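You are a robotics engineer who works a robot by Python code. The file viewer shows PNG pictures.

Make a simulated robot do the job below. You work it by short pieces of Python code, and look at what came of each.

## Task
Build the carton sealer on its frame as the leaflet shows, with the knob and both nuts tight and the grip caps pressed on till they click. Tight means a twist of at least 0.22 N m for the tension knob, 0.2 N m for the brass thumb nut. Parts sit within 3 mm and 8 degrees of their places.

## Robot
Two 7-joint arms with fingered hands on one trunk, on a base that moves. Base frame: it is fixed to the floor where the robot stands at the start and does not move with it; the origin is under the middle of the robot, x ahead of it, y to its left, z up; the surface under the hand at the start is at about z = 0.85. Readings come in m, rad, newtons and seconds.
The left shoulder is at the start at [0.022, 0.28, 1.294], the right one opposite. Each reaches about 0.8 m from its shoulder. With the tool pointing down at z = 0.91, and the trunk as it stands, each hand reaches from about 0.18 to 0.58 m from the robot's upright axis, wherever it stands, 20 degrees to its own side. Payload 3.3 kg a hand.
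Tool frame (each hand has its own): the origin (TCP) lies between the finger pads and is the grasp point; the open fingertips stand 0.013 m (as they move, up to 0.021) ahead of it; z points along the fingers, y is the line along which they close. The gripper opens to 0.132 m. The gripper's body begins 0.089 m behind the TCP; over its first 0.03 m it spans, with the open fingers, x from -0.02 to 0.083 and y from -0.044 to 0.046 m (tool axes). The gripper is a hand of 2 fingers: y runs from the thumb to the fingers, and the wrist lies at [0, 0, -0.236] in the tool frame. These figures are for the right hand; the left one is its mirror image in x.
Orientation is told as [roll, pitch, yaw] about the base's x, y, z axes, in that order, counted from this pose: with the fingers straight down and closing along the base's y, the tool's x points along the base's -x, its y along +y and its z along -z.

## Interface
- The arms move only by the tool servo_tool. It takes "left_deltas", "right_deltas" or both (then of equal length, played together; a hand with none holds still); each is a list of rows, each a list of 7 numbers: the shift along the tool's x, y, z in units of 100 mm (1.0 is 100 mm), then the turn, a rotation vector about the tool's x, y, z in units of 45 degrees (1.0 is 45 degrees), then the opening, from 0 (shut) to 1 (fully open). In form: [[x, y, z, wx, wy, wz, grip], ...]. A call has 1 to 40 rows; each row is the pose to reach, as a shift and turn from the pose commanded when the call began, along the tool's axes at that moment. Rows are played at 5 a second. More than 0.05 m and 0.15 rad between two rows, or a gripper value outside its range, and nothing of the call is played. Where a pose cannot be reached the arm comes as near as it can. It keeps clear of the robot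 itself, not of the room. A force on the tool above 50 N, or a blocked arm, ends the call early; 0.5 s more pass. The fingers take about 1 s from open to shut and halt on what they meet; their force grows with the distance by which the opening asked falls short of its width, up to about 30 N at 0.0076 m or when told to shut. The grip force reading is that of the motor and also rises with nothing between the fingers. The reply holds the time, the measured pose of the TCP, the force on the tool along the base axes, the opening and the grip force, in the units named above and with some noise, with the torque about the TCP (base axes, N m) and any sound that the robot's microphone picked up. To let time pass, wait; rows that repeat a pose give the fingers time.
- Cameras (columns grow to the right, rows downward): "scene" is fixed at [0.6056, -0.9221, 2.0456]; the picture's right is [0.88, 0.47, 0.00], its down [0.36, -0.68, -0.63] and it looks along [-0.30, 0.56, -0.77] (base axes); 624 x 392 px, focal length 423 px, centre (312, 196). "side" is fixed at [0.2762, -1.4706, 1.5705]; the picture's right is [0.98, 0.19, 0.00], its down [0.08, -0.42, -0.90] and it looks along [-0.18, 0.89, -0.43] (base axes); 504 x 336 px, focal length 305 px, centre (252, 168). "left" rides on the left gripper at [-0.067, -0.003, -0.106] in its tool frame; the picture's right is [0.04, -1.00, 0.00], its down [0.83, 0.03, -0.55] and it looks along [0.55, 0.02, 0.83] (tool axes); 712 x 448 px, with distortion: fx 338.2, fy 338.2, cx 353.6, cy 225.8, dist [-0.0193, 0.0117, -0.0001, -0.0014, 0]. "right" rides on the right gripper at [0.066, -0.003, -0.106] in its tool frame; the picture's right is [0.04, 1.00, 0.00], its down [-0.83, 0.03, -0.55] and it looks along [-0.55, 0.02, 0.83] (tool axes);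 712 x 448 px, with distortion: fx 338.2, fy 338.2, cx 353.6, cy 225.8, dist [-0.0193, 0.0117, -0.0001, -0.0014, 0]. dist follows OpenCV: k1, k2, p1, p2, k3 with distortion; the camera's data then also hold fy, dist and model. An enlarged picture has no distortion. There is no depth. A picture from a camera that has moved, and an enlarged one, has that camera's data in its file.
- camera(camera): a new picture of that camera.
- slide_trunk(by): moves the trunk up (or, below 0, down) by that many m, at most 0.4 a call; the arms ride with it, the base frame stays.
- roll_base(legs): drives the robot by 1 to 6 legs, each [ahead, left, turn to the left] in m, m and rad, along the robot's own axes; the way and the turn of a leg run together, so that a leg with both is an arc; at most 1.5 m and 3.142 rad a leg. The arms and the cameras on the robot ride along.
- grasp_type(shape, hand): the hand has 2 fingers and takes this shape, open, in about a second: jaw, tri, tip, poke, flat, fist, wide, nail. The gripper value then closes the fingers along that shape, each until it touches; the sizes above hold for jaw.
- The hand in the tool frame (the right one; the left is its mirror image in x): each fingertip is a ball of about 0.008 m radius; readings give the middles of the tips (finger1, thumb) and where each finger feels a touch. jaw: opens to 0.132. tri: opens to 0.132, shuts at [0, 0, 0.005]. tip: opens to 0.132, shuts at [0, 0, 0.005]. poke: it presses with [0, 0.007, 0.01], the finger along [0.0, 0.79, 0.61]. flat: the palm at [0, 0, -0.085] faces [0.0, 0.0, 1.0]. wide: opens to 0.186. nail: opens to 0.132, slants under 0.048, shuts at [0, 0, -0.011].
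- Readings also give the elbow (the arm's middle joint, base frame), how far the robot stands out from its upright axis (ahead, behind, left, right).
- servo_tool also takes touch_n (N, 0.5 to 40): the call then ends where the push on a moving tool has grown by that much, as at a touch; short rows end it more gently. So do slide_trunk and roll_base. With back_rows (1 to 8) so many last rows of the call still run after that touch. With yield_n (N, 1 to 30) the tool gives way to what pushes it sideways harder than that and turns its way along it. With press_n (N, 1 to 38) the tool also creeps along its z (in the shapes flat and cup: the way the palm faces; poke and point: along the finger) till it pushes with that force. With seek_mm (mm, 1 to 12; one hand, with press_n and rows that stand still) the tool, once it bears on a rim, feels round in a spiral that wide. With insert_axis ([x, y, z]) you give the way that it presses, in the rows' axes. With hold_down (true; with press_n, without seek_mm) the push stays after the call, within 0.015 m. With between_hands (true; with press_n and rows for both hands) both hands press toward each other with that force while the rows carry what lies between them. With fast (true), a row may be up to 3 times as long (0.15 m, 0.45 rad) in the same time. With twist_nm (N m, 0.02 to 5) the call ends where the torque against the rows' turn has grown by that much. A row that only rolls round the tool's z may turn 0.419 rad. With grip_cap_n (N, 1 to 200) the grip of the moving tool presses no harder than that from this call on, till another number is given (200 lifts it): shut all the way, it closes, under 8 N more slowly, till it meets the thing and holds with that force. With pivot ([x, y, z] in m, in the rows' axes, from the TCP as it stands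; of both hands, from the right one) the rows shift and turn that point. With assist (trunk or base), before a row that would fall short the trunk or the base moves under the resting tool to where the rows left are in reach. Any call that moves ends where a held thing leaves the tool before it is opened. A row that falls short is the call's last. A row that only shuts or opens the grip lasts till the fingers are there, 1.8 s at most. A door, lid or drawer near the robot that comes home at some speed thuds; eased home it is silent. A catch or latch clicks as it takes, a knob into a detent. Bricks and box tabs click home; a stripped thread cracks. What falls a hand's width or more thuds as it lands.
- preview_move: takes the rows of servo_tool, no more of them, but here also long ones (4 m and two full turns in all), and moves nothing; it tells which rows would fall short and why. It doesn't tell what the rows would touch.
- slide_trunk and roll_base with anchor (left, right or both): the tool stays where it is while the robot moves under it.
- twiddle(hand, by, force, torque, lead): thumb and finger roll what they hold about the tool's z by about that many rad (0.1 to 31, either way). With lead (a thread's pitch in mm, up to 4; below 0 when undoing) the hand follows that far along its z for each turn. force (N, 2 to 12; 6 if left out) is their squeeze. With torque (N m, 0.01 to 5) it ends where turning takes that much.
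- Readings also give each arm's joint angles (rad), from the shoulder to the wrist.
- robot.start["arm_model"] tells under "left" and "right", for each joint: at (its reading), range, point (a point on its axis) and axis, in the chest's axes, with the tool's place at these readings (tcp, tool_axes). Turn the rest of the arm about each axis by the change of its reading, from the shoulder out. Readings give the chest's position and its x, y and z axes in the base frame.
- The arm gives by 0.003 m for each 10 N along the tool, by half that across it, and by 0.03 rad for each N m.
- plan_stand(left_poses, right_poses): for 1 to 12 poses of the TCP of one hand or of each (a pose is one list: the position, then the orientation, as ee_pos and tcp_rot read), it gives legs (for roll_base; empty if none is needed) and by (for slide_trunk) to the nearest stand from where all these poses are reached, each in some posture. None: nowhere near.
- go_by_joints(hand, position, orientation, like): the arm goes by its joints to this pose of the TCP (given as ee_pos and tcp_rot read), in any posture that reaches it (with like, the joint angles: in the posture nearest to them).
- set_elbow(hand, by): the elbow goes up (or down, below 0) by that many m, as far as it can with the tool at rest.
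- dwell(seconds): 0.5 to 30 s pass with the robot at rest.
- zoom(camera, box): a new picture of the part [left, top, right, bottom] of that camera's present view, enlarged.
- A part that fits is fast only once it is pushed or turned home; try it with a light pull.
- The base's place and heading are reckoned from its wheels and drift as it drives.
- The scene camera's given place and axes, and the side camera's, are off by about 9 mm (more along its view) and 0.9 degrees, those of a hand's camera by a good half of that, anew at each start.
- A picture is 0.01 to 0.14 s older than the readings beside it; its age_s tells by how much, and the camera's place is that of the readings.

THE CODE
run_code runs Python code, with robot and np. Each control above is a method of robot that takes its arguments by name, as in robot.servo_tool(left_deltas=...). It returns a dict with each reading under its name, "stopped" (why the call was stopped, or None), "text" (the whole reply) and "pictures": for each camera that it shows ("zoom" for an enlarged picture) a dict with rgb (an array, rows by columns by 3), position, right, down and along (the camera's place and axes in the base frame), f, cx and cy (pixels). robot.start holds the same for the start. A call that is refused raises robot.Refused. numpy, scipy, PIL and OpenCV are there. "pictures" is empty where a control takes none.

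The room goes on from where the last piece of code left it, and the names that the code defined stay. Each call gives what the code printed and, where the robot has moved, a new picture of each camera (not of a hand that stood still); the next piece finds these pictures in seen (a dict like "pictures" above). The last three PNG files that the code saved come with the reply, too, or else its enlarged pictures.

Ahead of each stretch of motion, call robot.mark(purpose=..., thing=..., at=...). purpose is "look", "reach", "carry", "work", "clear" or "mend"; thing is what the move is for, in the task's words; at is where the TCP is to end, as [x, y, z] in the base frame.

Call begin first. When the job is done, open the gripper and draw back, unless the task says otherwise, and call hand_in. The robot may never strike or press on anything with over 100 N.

Request:
begin()

```text
The code runs in /workdir/runs/start0.
t: 0.0
left_ee_pos: [0.3104, 0.1573, 1.1397]
left_tcp_rot: [0.0, 0.002, -0.001]
left_contact_force: [0.0, -0.3, 0.8]
left_torque: [0.04, 0.01, 0.01]
left_grip_width: 0.132
left_grip_force: 0.2
left_shape: jaw
left_fingertips: [[-0.0002, 0.0739, 0.0053], [0.0005, -0.0754, 0.0052]]
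left_joint angles: [2.143, 0.379, -1.616, 2.065, -1.459, 0.536, -1.435]
left_elbow: [0.2602, 0.3625, 1.4454]
right_ee_pos: [0.4326, -0.1926, 1.1982]
right_tcp_rot: [0.001, -0.001, 0.0]
right_contact_force: [0.2, -0.4, 0.2]
right_torque: [0.0, -0.02, -0.02]
right_grip_width: 0.1319
right_grip_force: 0.1
right_shape: jaw
right_fingertips: [[-0.0003, 0.0745, 0.0049], [-0.0002, -0.0738, 0.0051]]
right_joint angles: [2.323, 0.175, -2.089, 1.3, -1.463, 0.792, 0.972]
right_elbow: [0.2436, -0.3065, 1.4796]
trunk travel left (down, up): [-0.575, 0.186]
robot x, y, heading: [-0.0012, 0.0019, -0.001]
stands out: [0.481, 0.28, 0.415, 0.38]
chest position: [0.0061, 0.0003, 1.2938]
chest axes: [[0.9999, 0.0, -0.0111], [0.0, 1.0, -0.0001], [0.0111, 0.0001, 0.9999]]
at 0 s; pictures: scene, right, left, side
```

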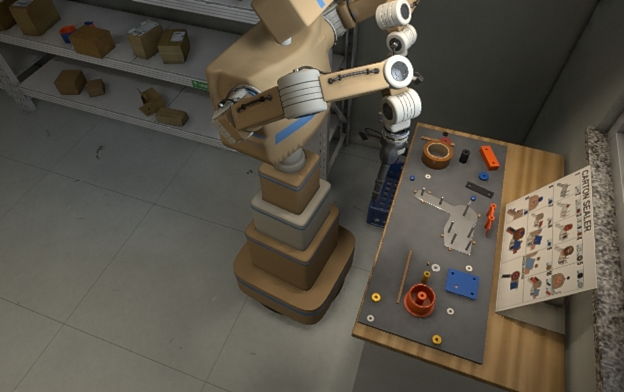

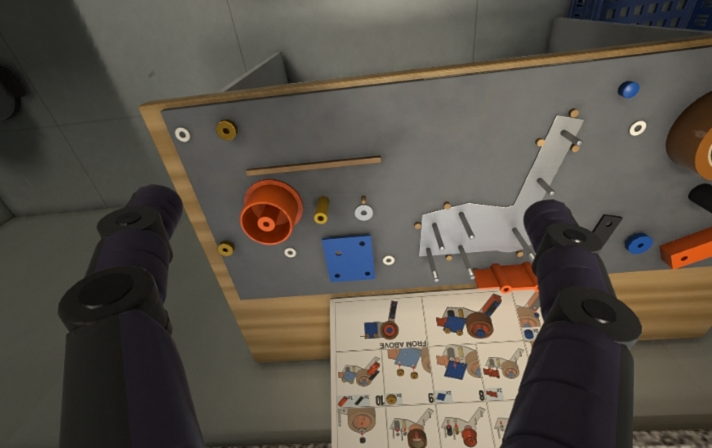

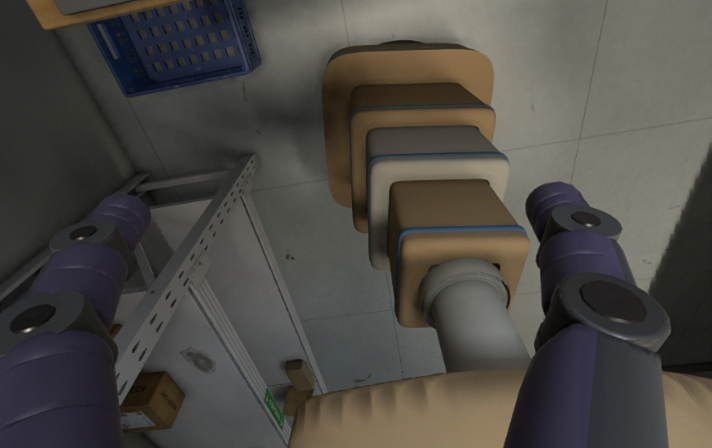

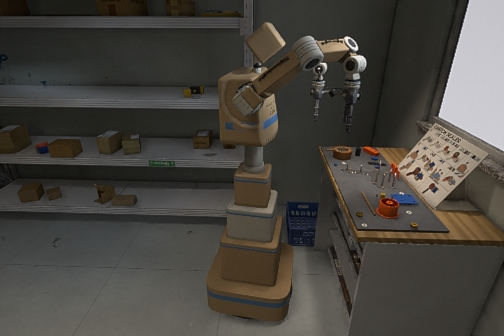

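```python
from PIL import Image
import cv2
print(robot.start.keys())
print(robot.start['arm_model'])
for k,p in robot.start['pictures'].items():
    print(k,{a:b for a,b in p.items() if a!='rgb'})
def save(p,name,rot=0,s=1):
    im=Image.fromarray(p['rgb'] if isinstance(p,dict) else p)
    if rot: im=im.rotate(rot,expand=True)
    if s!=1: im=im.resize((int(im.width*s),int(im.height*s)),Image.LANCZOS)
    im.save(name)
r=robot.zoom(camera='scene',box=[485,160,605,320])
print(r['text'])
p=r['pictures']['zoom']; print(p['rgb'].shape)
save(p,'a.png',rot=90,s=1.5)
r=robot.zoom(camera='side',box=[390,115,495,215])
save(r['pictures']['zoom'],'b.png',s=1.5)
r=robot.zoom(camera='right',box=[325,285,545,448])
save(r['pictures']['zoom'],'c.png',rot=180,s=1.5)
```

```text
dict_keys(['stopped', 'text', 't', 'left_ee_pos', 'left_tcp_rot', 'left_contact_force', 'left_torque', 'left_grip_width', 'left_grip_force', 'left_shape', 'left_fingertips', 'left_joint angles', 'left_elbow', 'right_ee_pos', 'right_tcp_rot', 'right_contact_force', 'right_torque', 'right_grip_width', 'right_grip_force', 'right_shape', 'right_fingertips', 'right_joint angles', 'right_elbow', 'trunk travel left (down, up)', 'robot x, y, heading', 'stands out', 'chest position', 'chest axes', 'pictures', 'arm_model'])
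{'left': {'at': [2.14292, 0.37786, -1.61635, 2.0656, -1.4591, 0.53617, -1.43518], 'range': [[-1.15192, 2.96706], [-0.40143, 2.56563], [-2.56563, 2.56563], [0.03491, 2.51327], [-1.46608, 1.46608], [-2.00713, 2.00713], [-3.00197, 3.00197]], 'point': [[0.0151, 0.214, 0.001], [0.0151, 0.2801, 0.001], [0.0832, 0.3123, 0.0452], [0.2516, 0.3612, 0.153], [0.2604, 0.1615, 0.1485], [0.297, 0.1566, 0.0882], [0.2978, 0.1566, 0.0332]], 'axis': [[0.0, -1.0, -0.0001], [-0.5446, -0.0001, 0.8387], [-0.7795, -0.369, -0.5062], [0.53, 0.0424, -0.847], [-0.8446, 0.1161, -0.5227], [0.1348, 0.9909, 0.0023], [-0.014, -0.0004, 0.9999]], 'slides': [False, False, False, False, False, False, False], 'tcp': [0.3003, 0.1567, -0.1482], 'tool_axes': [[-0.9999, -0.0003, -0.014], [-0.0003, 1.0, 0.0004], [0.014, 0.0004, -0.9999]]}, 'right': {'at': [2.32391, 0.17471, -2.09003, 1.30079, -1.46189, 0.79238, 0.97215], 'range': [[-1.15192, 2.96706], [-0.40143, 2.56563], [-2.56563, 2.56563], [0.03491, 2.51327], [-1.46608, 1.46608], [-2.00713, 2.00713], [-3.00197, 3.00197]], 'point': [[0.0151, -0.2143, 0.0009], [0.0151, -0.2803, 0.0009], [0.0777, -0.2955, 0.06], [0.2363, -0.3068, 0.1905], [0.3762, -0.164, 0.1976], [0.4186, -0.1924, 0.1485], [0.4194, -0.1924, 0.0935]], 'axis': [[0.0, -1.0, -0.0001], [0.6866, 0.0001, -0.727], [0.7159, -0.1739, 0.6762], [-0.5334, 0.4885, 0.6905], [0.5699, -0.3957, 0.7202], [0.5634, 0.8261, 0.0081], [0.0143, 0.0, -0.9999]], 'slides': [False, False, False, False, False, False, False], 'tcp': [0.422, -0.1924, -0.0878], 'tool_axes': [[-0.9999, -0.0001, -0.0143], [-0.0001, 1.0, 0.0], [0.0143, 0.0, -0.9999]]}}
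scene {'position': array([ 0.6056, -0.9221,  2.0456]), 'right': array([0.8836, 0.4682, 0.    ]), 'down': array([ 0.3623, -0.6839, -0.6333]), 'along': array([-0.2965,  0.5596, -0.7739]), 'f': 422.9, 'cx': 312.0, 'cy': 196.0, 'age_s': 0.051}
right {'position': array([ 0.3659, -0.196 ,  1.3051]), 'right': array([-0.0396,  0.9993, -0.001 ]), 'down': array([0.8325, 0.0336, 0.5531]), 'along': array([ 0.5527,  0.0211, -0.8331]), 'f': 338.2, 'cx': 353.6, 'cy': 225.8, 'fy': 338.2, 'dist': array([-0.0193,  0.0117, -0.0001, -0.0014,  0.    ]), 'model': 'radial', 'age_s': 0.023}
left {'position': array([0.3745, 0.1549, 1.2457]), 'right': array([-4.030e-02, -9.992e-01, -9.000e-04]), 'down': array([-0.8324,  0.033 ,  0.5532]), 'along': array([-0.5527,  0.0231, -0.833 ]), 'f': 338.2, 'cx': 353.6, 'cy': 225.8, 'fy': 338.2, 'dist': array([-0.0193,  0.0117, -0.0001, -0.0014,  0.    ]), 'model': 'radial', 'age_s': 0.027}
side {'position': array([ 0.2762, -1.4706,  1.5705]), 'right': array([0.9809, 0.1945, 0.    ]), 'down': array([ 0.0828, -0.4177, -0.9048]), 'along': array([-0.176 ,  0.8875, -0.4258]), 'f': 305.4, 'cx': 252.0, 'cy': 168.0, 'age_s': 0.053}
2.45 times; it has an f, cx and cy of its own
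(392, 624, 3)
at 0 s; pictures: a.png, b.png, c.png
```

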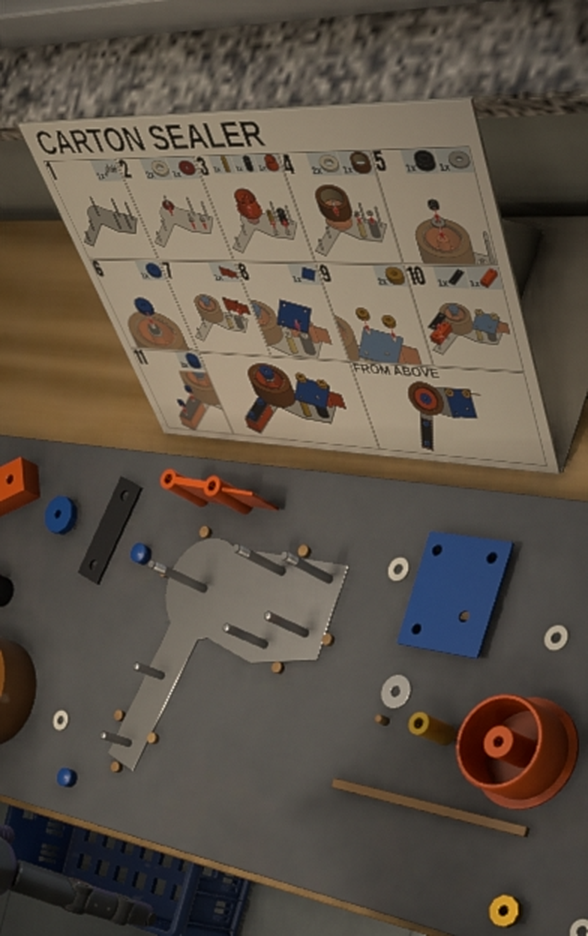

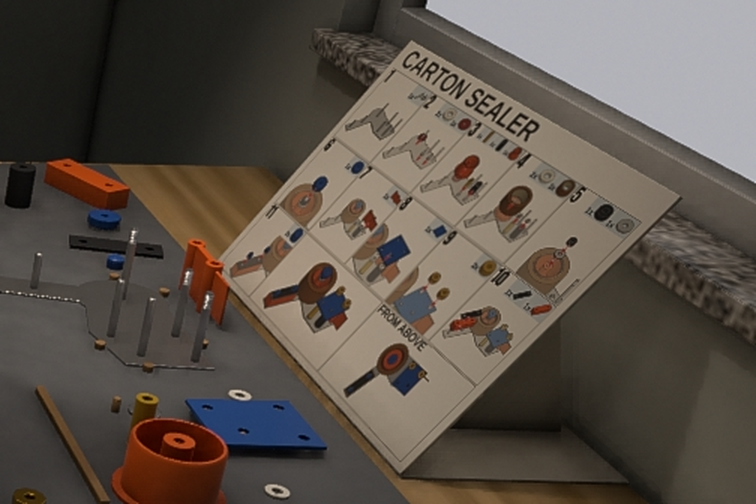

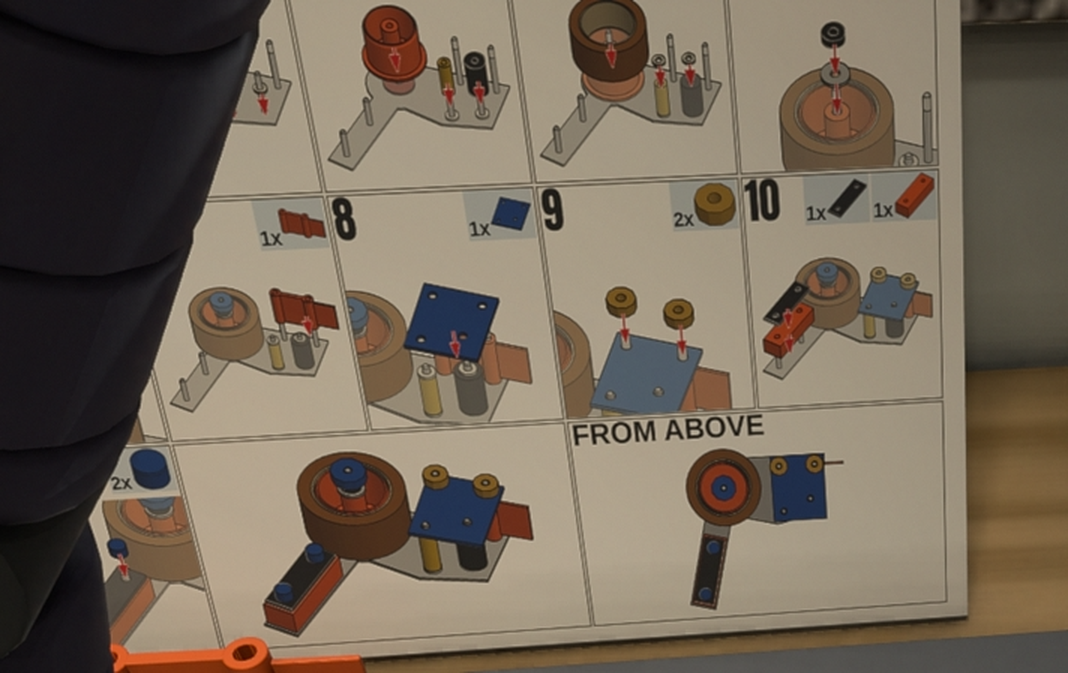

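```python
def Z(cam,box,name,rot=0,s=1.7):
    r=robot.zoom(camera=cam,box=box)
    p=r['pictures']['zoom']
    save(p,name,rot=rot,s=s)
    return p
Z('scene',[545,165,605,230],'a.png',rot=90,s=2.2)
Z('scene',[545,210,605,265],'b.png',rot=90,s=2.2)
Z('scene',[545,245,605,300],'c.png',rot=90,s=2.2)
```

```text
at 0 s; pictures: a.png, b.png, c.png
```

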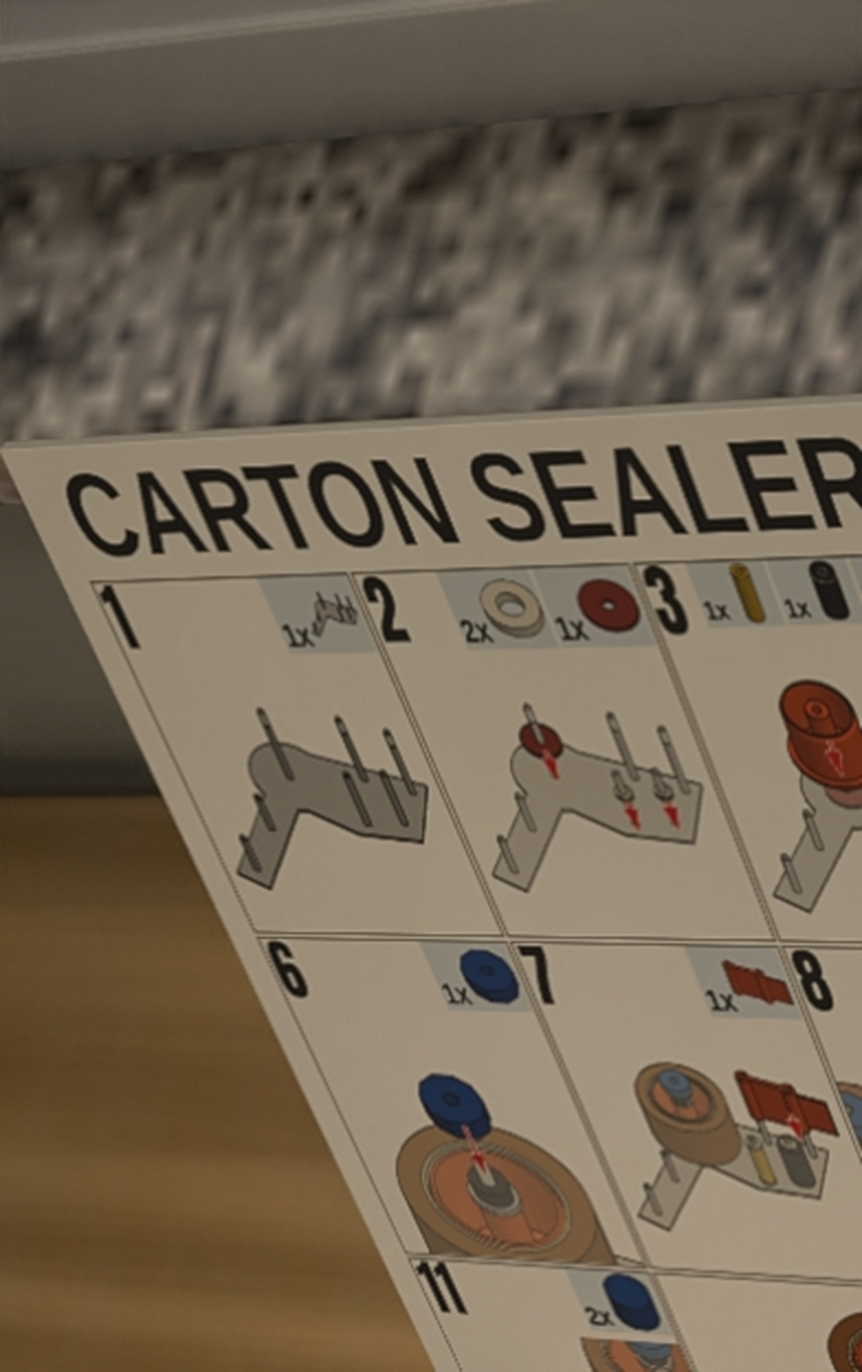

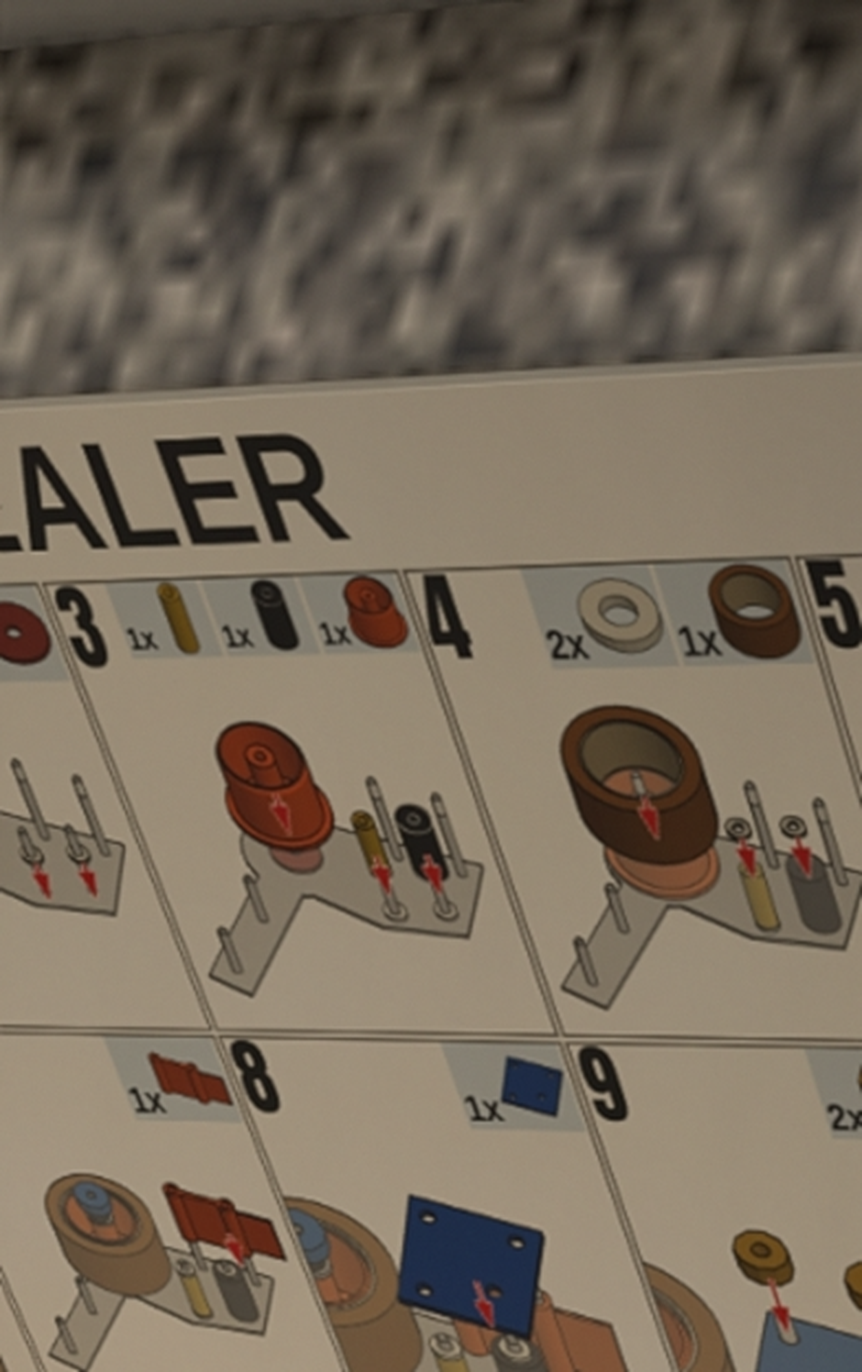

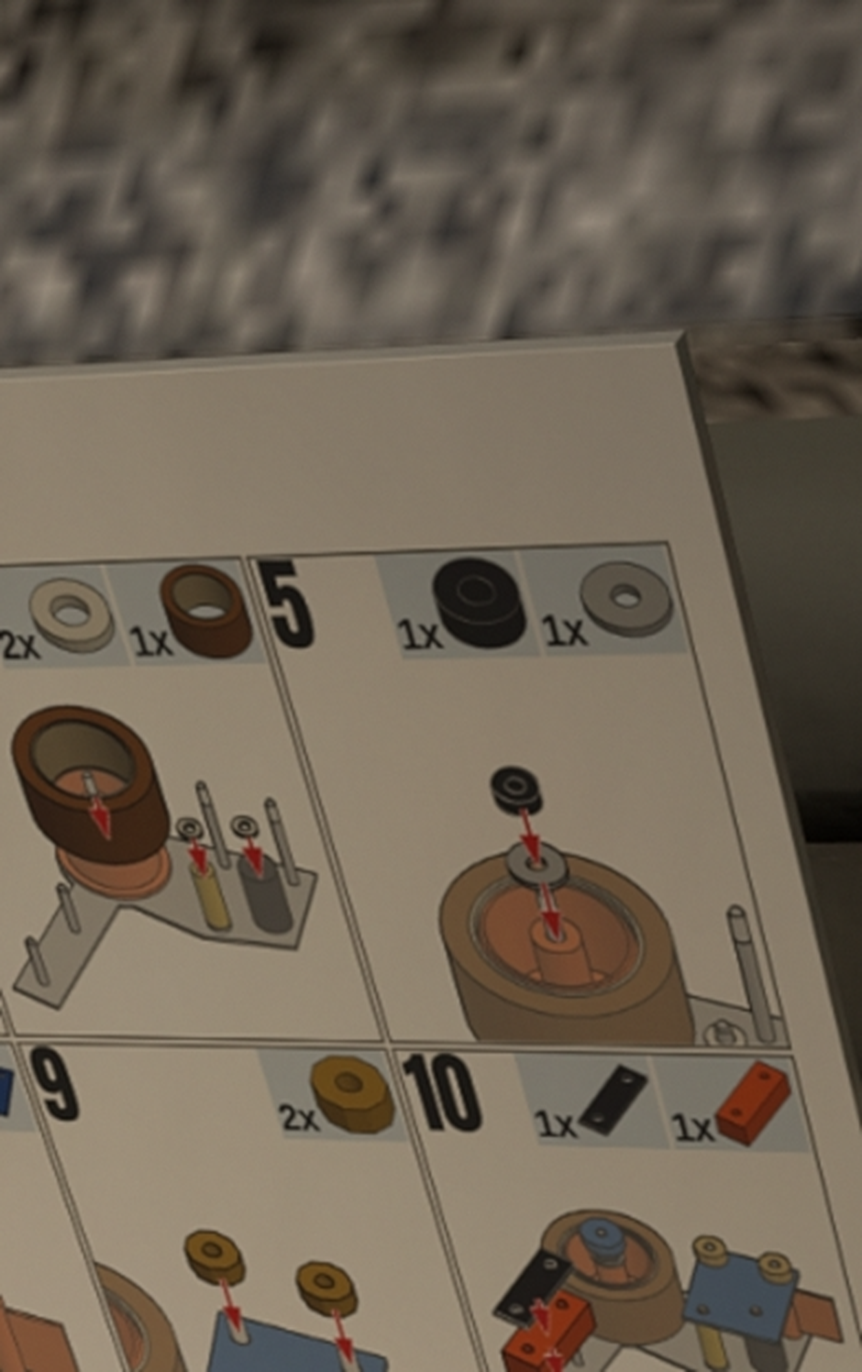

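```python
Z('scene',[400,115,520,200],'a.png',s=2)
Z('scene',[390,180,520,265],'b.png',s=2)
Z('scene',[350,245,510,355],'c.png',s=2)
```

```text
at 0 s; pictures: a.png, b.png, c.png
```

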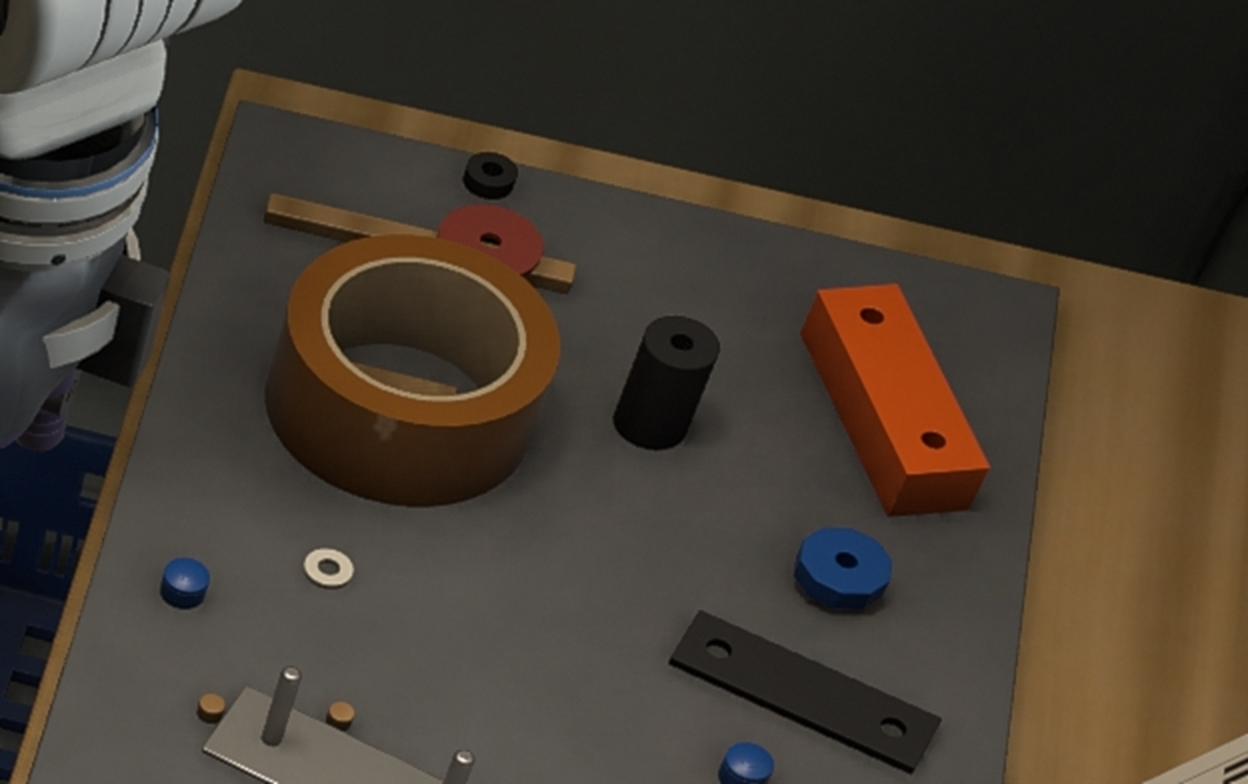

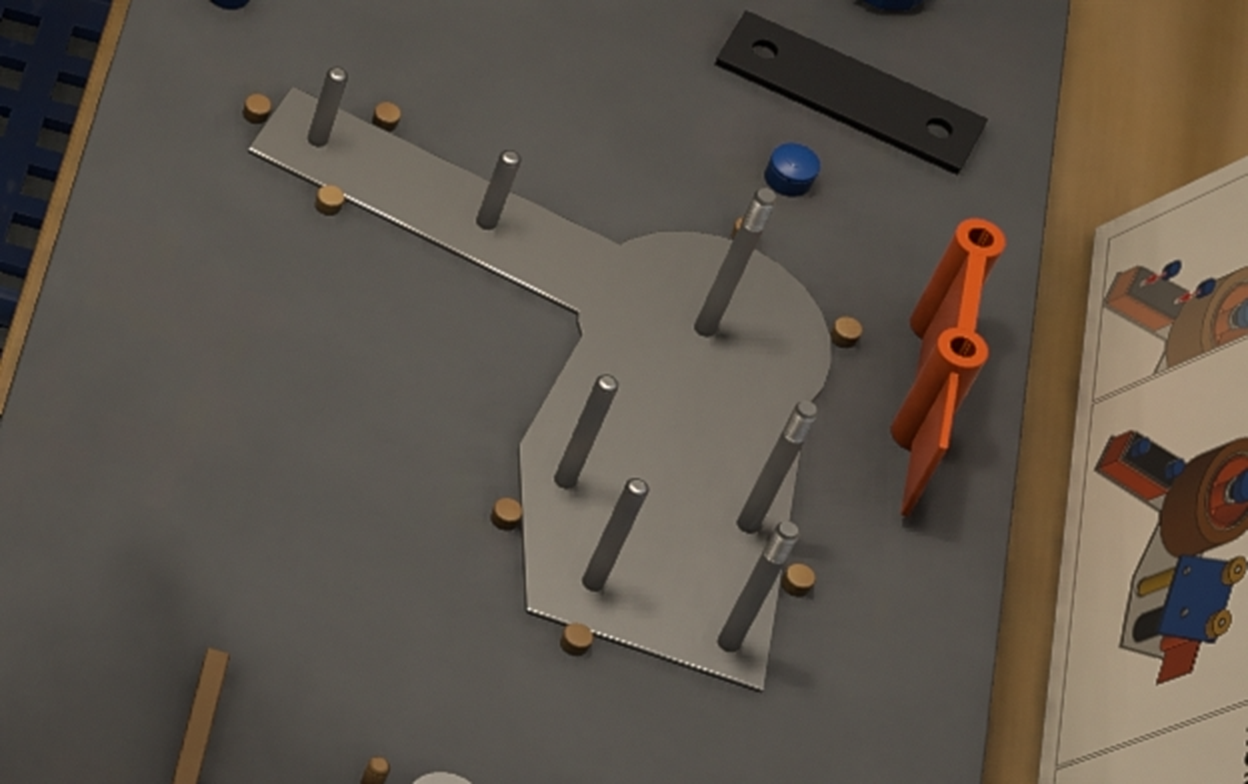

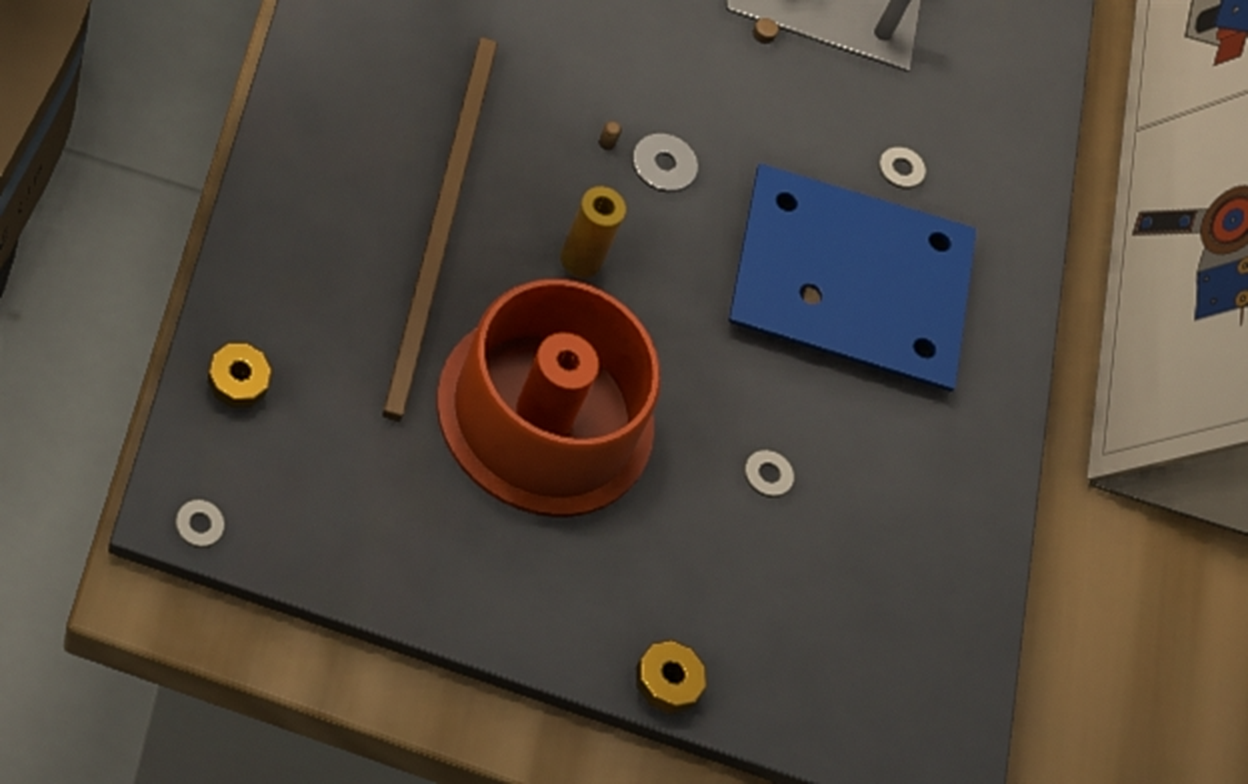

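```python
Z('side',[315,135,395,185],'a.png',s=2.4)
Z('side',[340,160,420,210],'b.png',s=2.4)
Z('side',[345,185,435,240],'c.png',s=2.4)
```

```text
at 0 s; pictures: a.png, b.png, c.png
```

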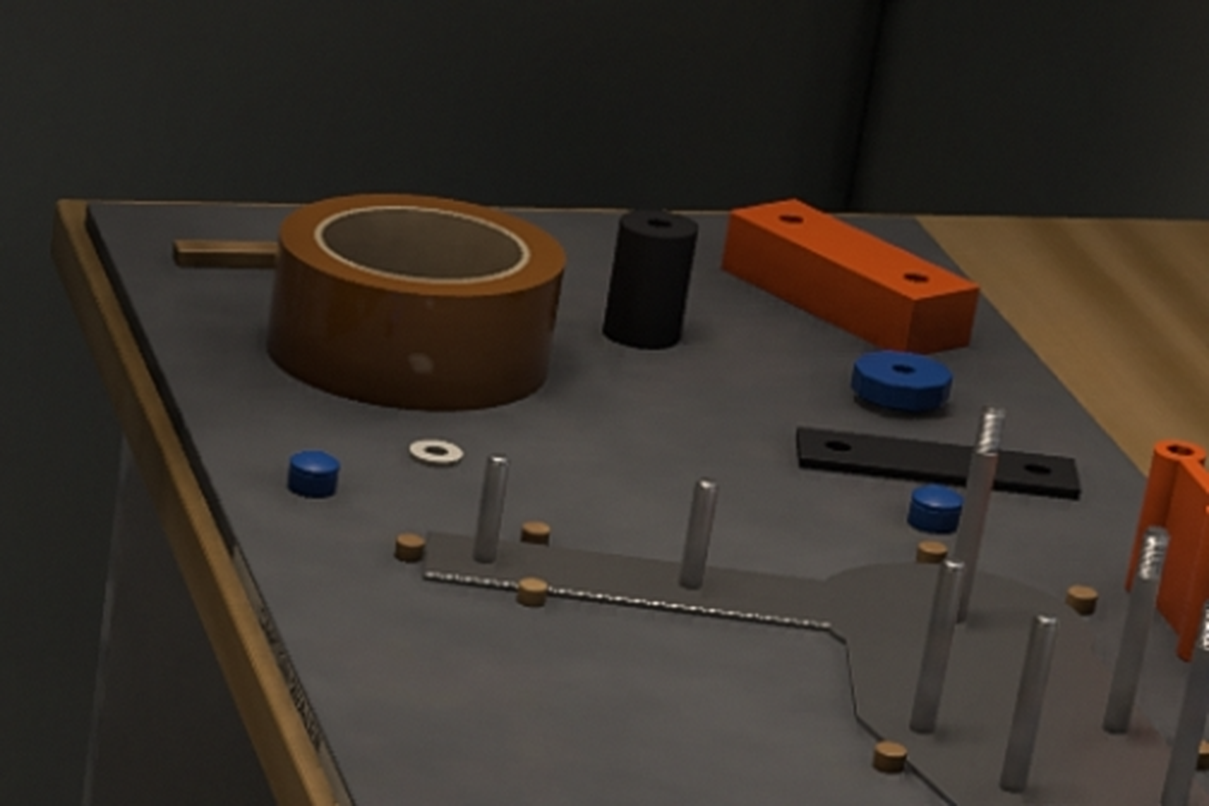

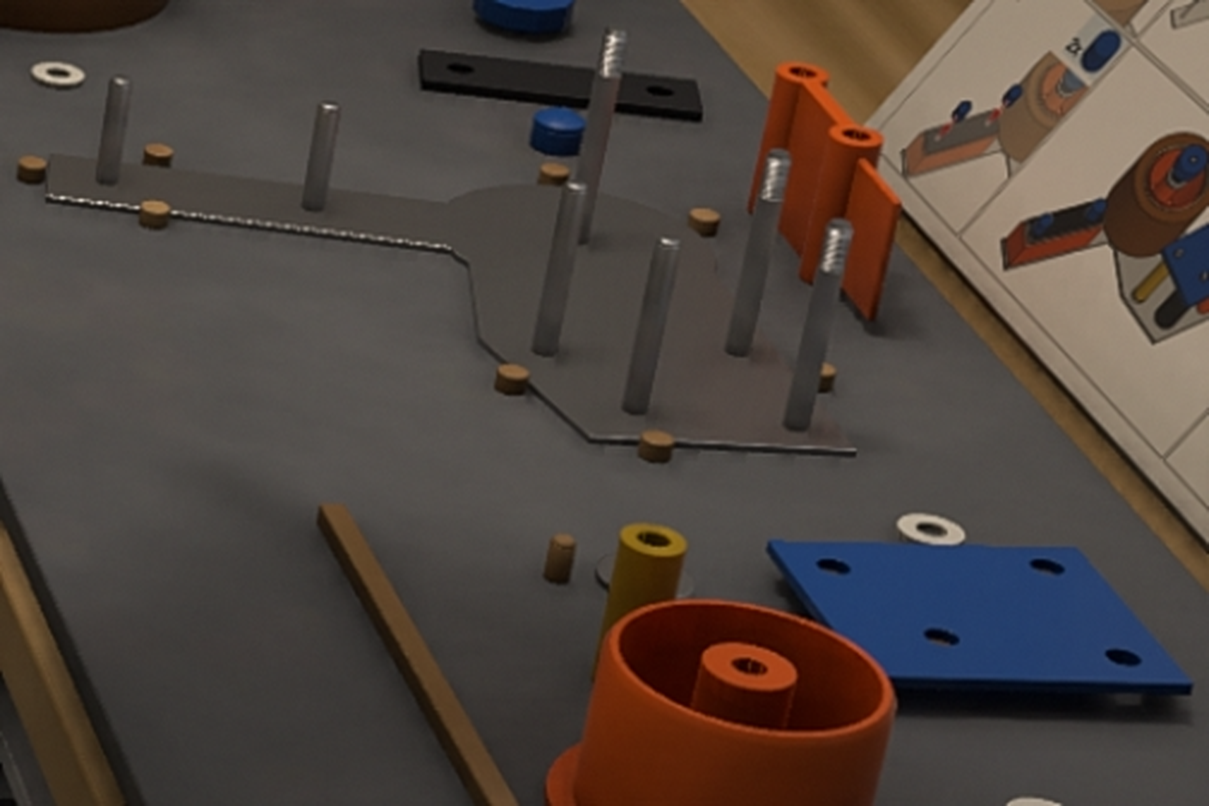

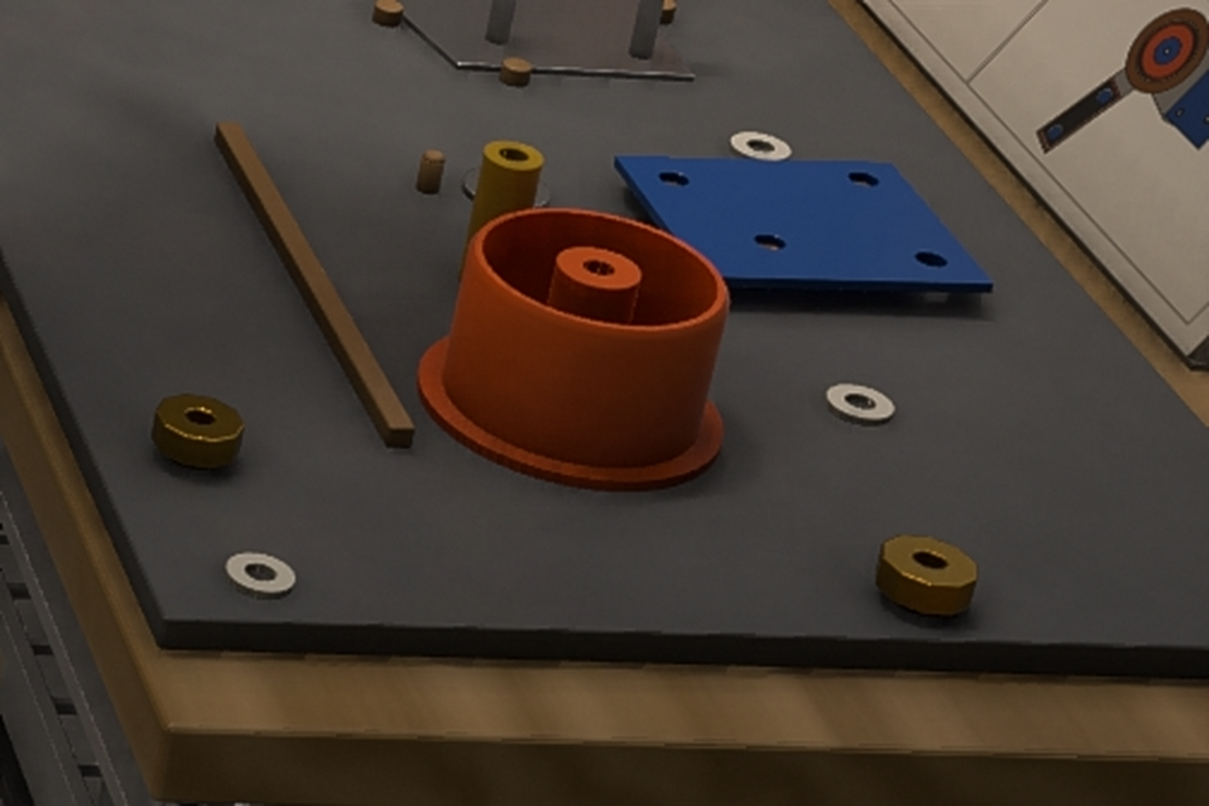

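```python
Z('right',[160,105,420,300],'a.png',s=2)
Z('right',[400,95,620,300],'b.png',s=2)
Z('right',[560,40,712,280],'c.png',s=2)
```

```text
at 0 s; pictures: a.png, b.png, c.png
```

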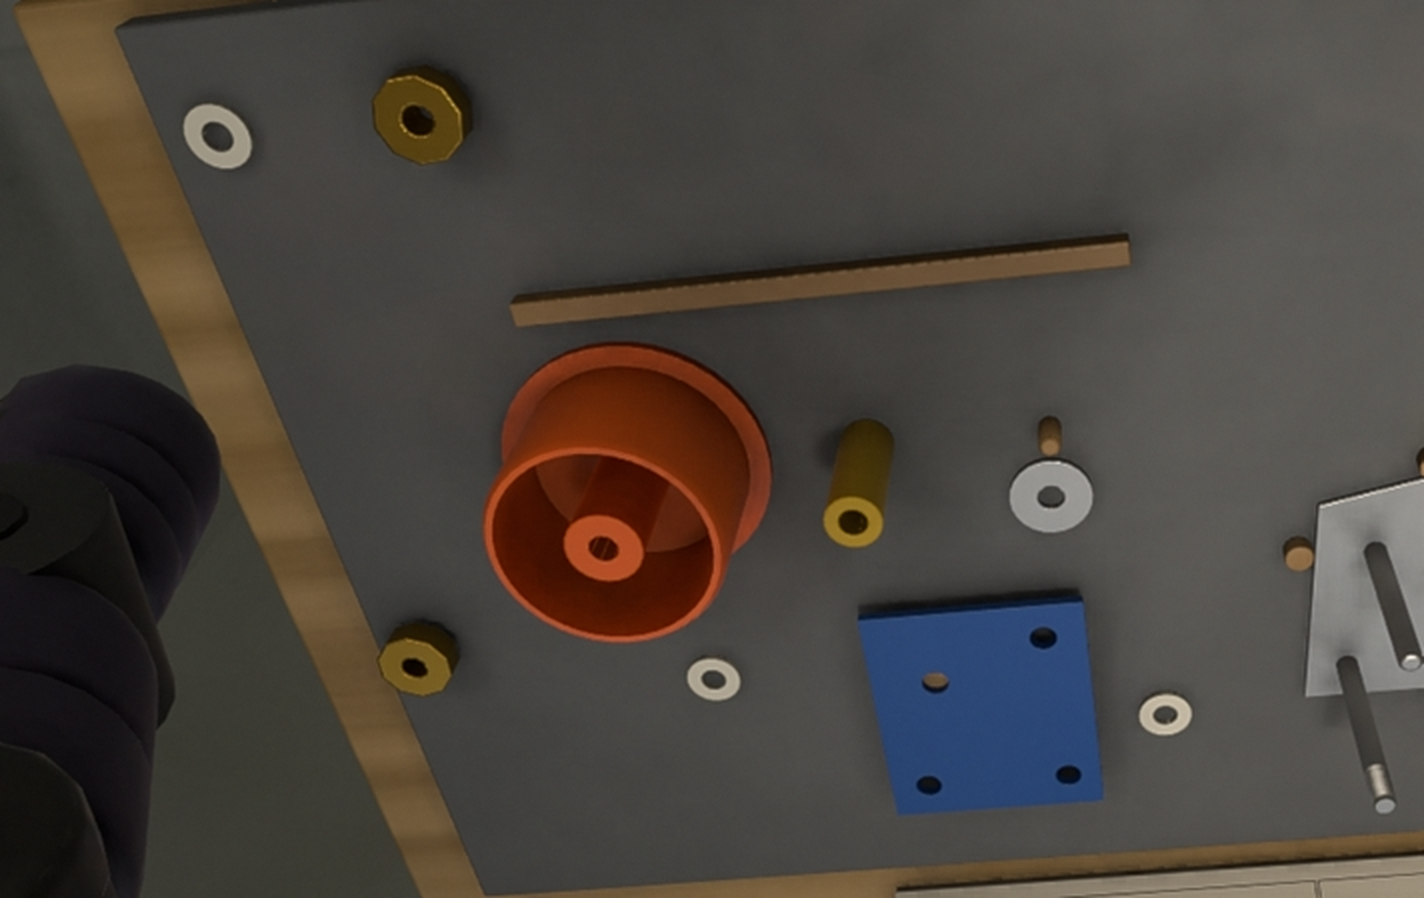

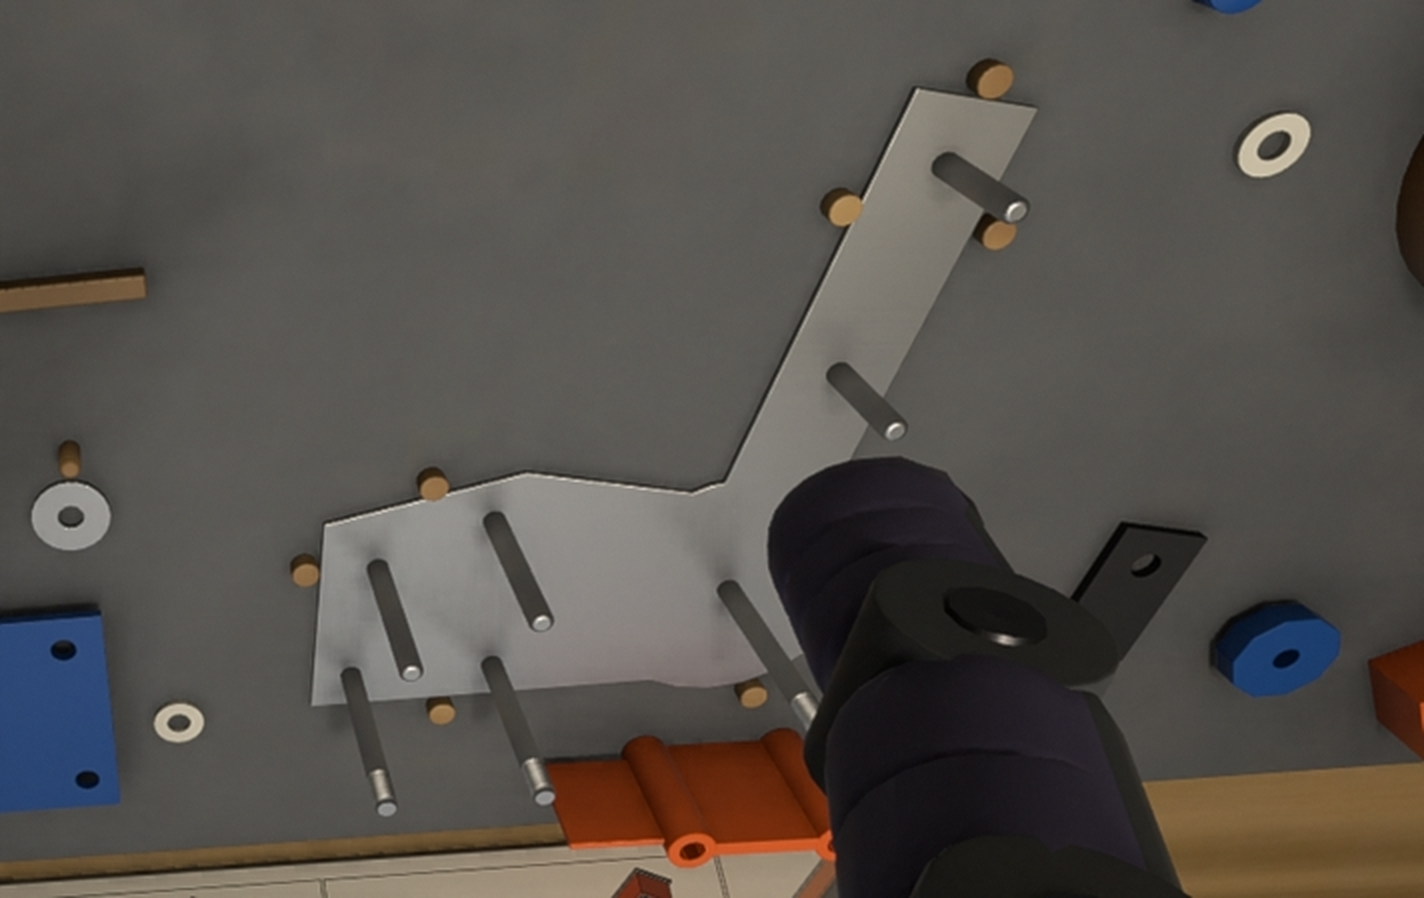

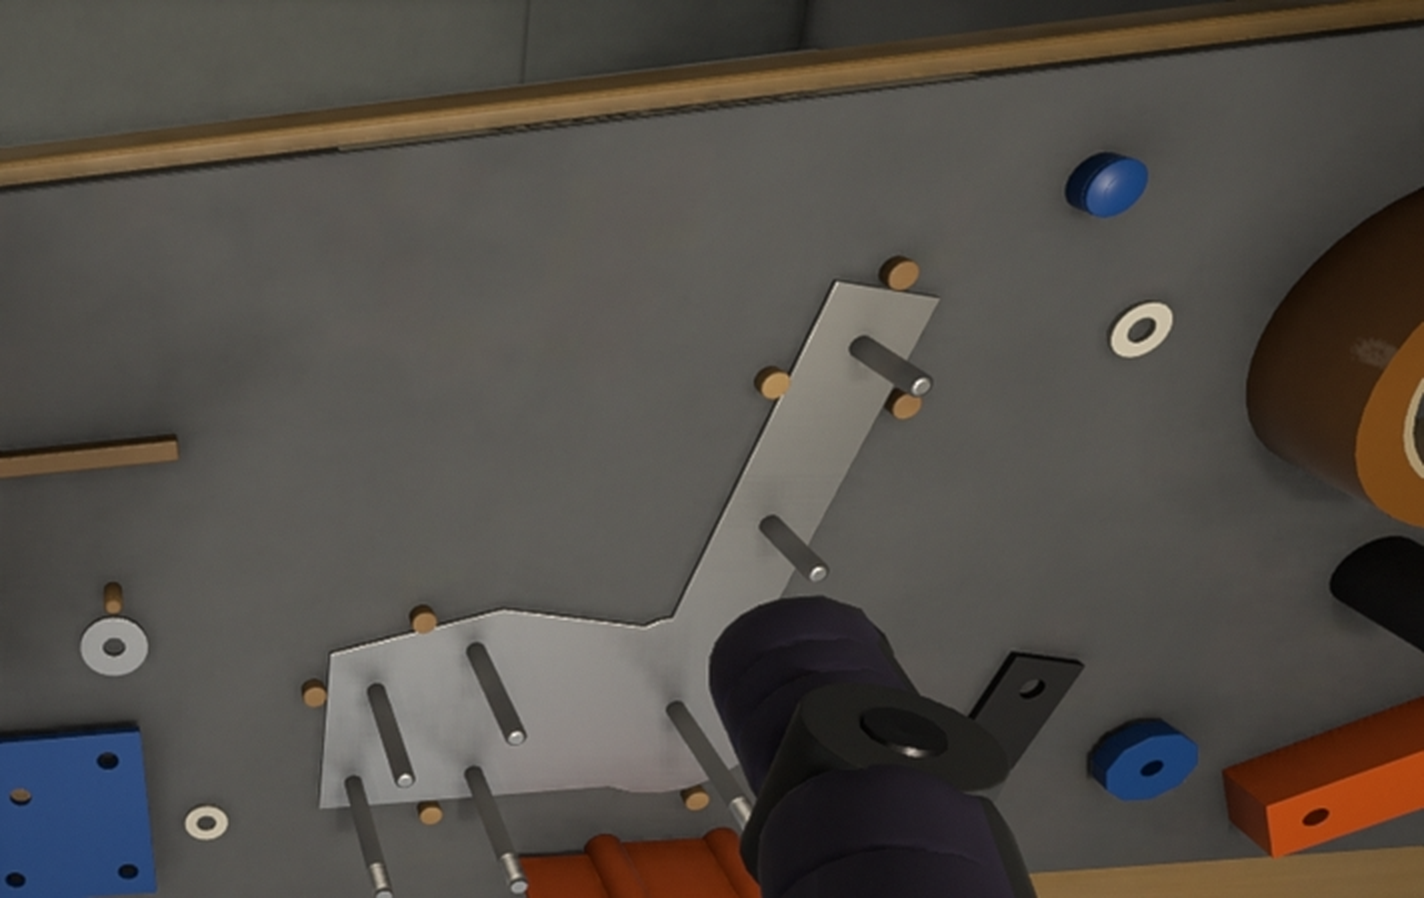

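```python
import pickle
from scipy.spatial.transform import Rotation as Rot
from scipy.optimize import least_squares
from PIL import ImageDraw
np.set_printoptions(precision=4,suppress=True,linewidth=160)
def camR(p):
    R=np.stack([p['right'],p['down'],p['along']],1)
    U,_,Vt=np.linalg.svd(R); return U@Vt
def ray(p,u,v):
    fy=p.get('fy',p['f'])
    if p.get('dist') is not None and np.any(p['dist']):
        K=np.array([[p['f'],0,p['cx']],[0,fy,p['cy']],[0,0,1]])
        x,y=cv2.undistortPoints(np.array([[[u,v]]],float),K,np.array(p['dist'],float))[0,0]
    else: x,y=(u-p['cx'])/p['f'],(v-p['cy'])/fy
    d=camR(p)@np.array([x,y,1.]); return d/np.linalg.norm(d)
def proj(p,X):
    X=np.asarray(X,float)
    c=(X-p['position'])@camR(p)
    x,y=c[...,0]/c[...,2],c[...,1]/c[...,2]
    if p.get('dist') is not None and np.any(p['dist']):
        k1,k2,p1,p2,k3=p['dist']; r2=x*x+y*y; s=1+k1*r2+k2*r2*r2+k3*r2**3
        x,y=x*s+2*p1*x*y+p2*(r2+2*x*x), y*s+p1*(r2+2*y*y)+2*p2*x*y
    return np.stack([x*p['f']+p['cx'],y*p.get('fy',p['f'])+p['cy']],-1)
def onz(p,u,v,z):
    d=ray(p,u,v); return p['position']+d*(z-p['position'][2])/d[2]
def tri(obs):
    A=np.zeros((3,3));b=np.zeros(3)
    for p,u,v in obs:
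        d=ray(p,u,v);M=np.eye(3)-np.outer(d,d);A+=M;b+=M@p['position']
    X=np.linalg.solve(A,b)
    return X,[float(np.linalg.norm(np.cross(X-p['position'],ray(p,u,v)))) for p,u,v in obs]
S=robot.start['pictures']
pts={'w1':((370,318),(182,134),(360,225)),'w2':((451,311),(290,253),(410,215)),'w3':((469,268),(389,260),(402,196)),'w4':((428,176),(638,128),(344,166)),'sw':((436,268),(364,212),None)}
for k,(a,b,c) in pts.items():
    o=[(S['scene'],*a),(S['right'],*b)]+([(S['side'],*c)] if c else [])
    print(k,tri(o), onz(S['right'],*b,0.86))
p=robot.zoom(camera='right',box=[160,110,230,160])['pictures']['zoom']
print({a:b for a,b in p.items() if a!='rgb'})
p=robot.zoom(camera='scene',box=[160,110,230,160])['pictures']['zoom']
print({a:b for a,b in p.items() if a!='rgb'})
save(np.zeros((8,8,3),np.uint8),'a.png')
```

```text
w1 (array([ 0.5127, -0.4087,  0.8646]), [0.01337827262887366, 0.010845297061392953, 0.016408729445838117]) [ 0.5226 -0.4207  0.86  ]
w2 (array([ 0.7197, -0.2795,  0.8569]), [0.017671606237992472, 0.009600961119662113, 0.012887281088896928]) [ 0.7199 -0.2886  0.86  ]
w3 (array([ 0.7298, -0.1106,  0.8528]), [0.018957004216150975, 0.011023518244586706, 0.013663807333138822]) [ 0.7283 -0.122   0.86  ]
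w4 (array([0.4939, 0.2396, 0.8204]), [0.018247969190264956, 0.014790661909524052, 0.007140263690211406]) [0.4892 0.1891 0.86  ]
sw (array([ 0.6311, -0.1646,  0.8813]), [0.009836846665631333, 0.00983684666563141]) [ 0.6351 -0.1698  0.86  ]
{'position': array([ 0.3659, -0.196 ,  1.3051]), 'right': array([-0.0396,  0.9993, -0.001 ]), 'down': array([0.8325, 0.0336, 0.5531]), 'along': array([ 0.5527,  0.0211, -0.8331]), 'f': 3014.0, 'cx': 1773.0, 'cy': 1036.6, 'age_s': 0.023}
{'position': array([ 0.6056, -0.9221,  2.0456]), 'right': array([0.8836, 0.4682, 0.    ]), 'down': array([ 0.3623, -0.6839, -0.6333]), 'along': array([-0.2965,  0.5596, -0.7739]), 'f': 3315.4, 'cx': 1229.3, 'cy': 674.2, 'age_s': 0.051}
at 0 s; pictures: a.png
```

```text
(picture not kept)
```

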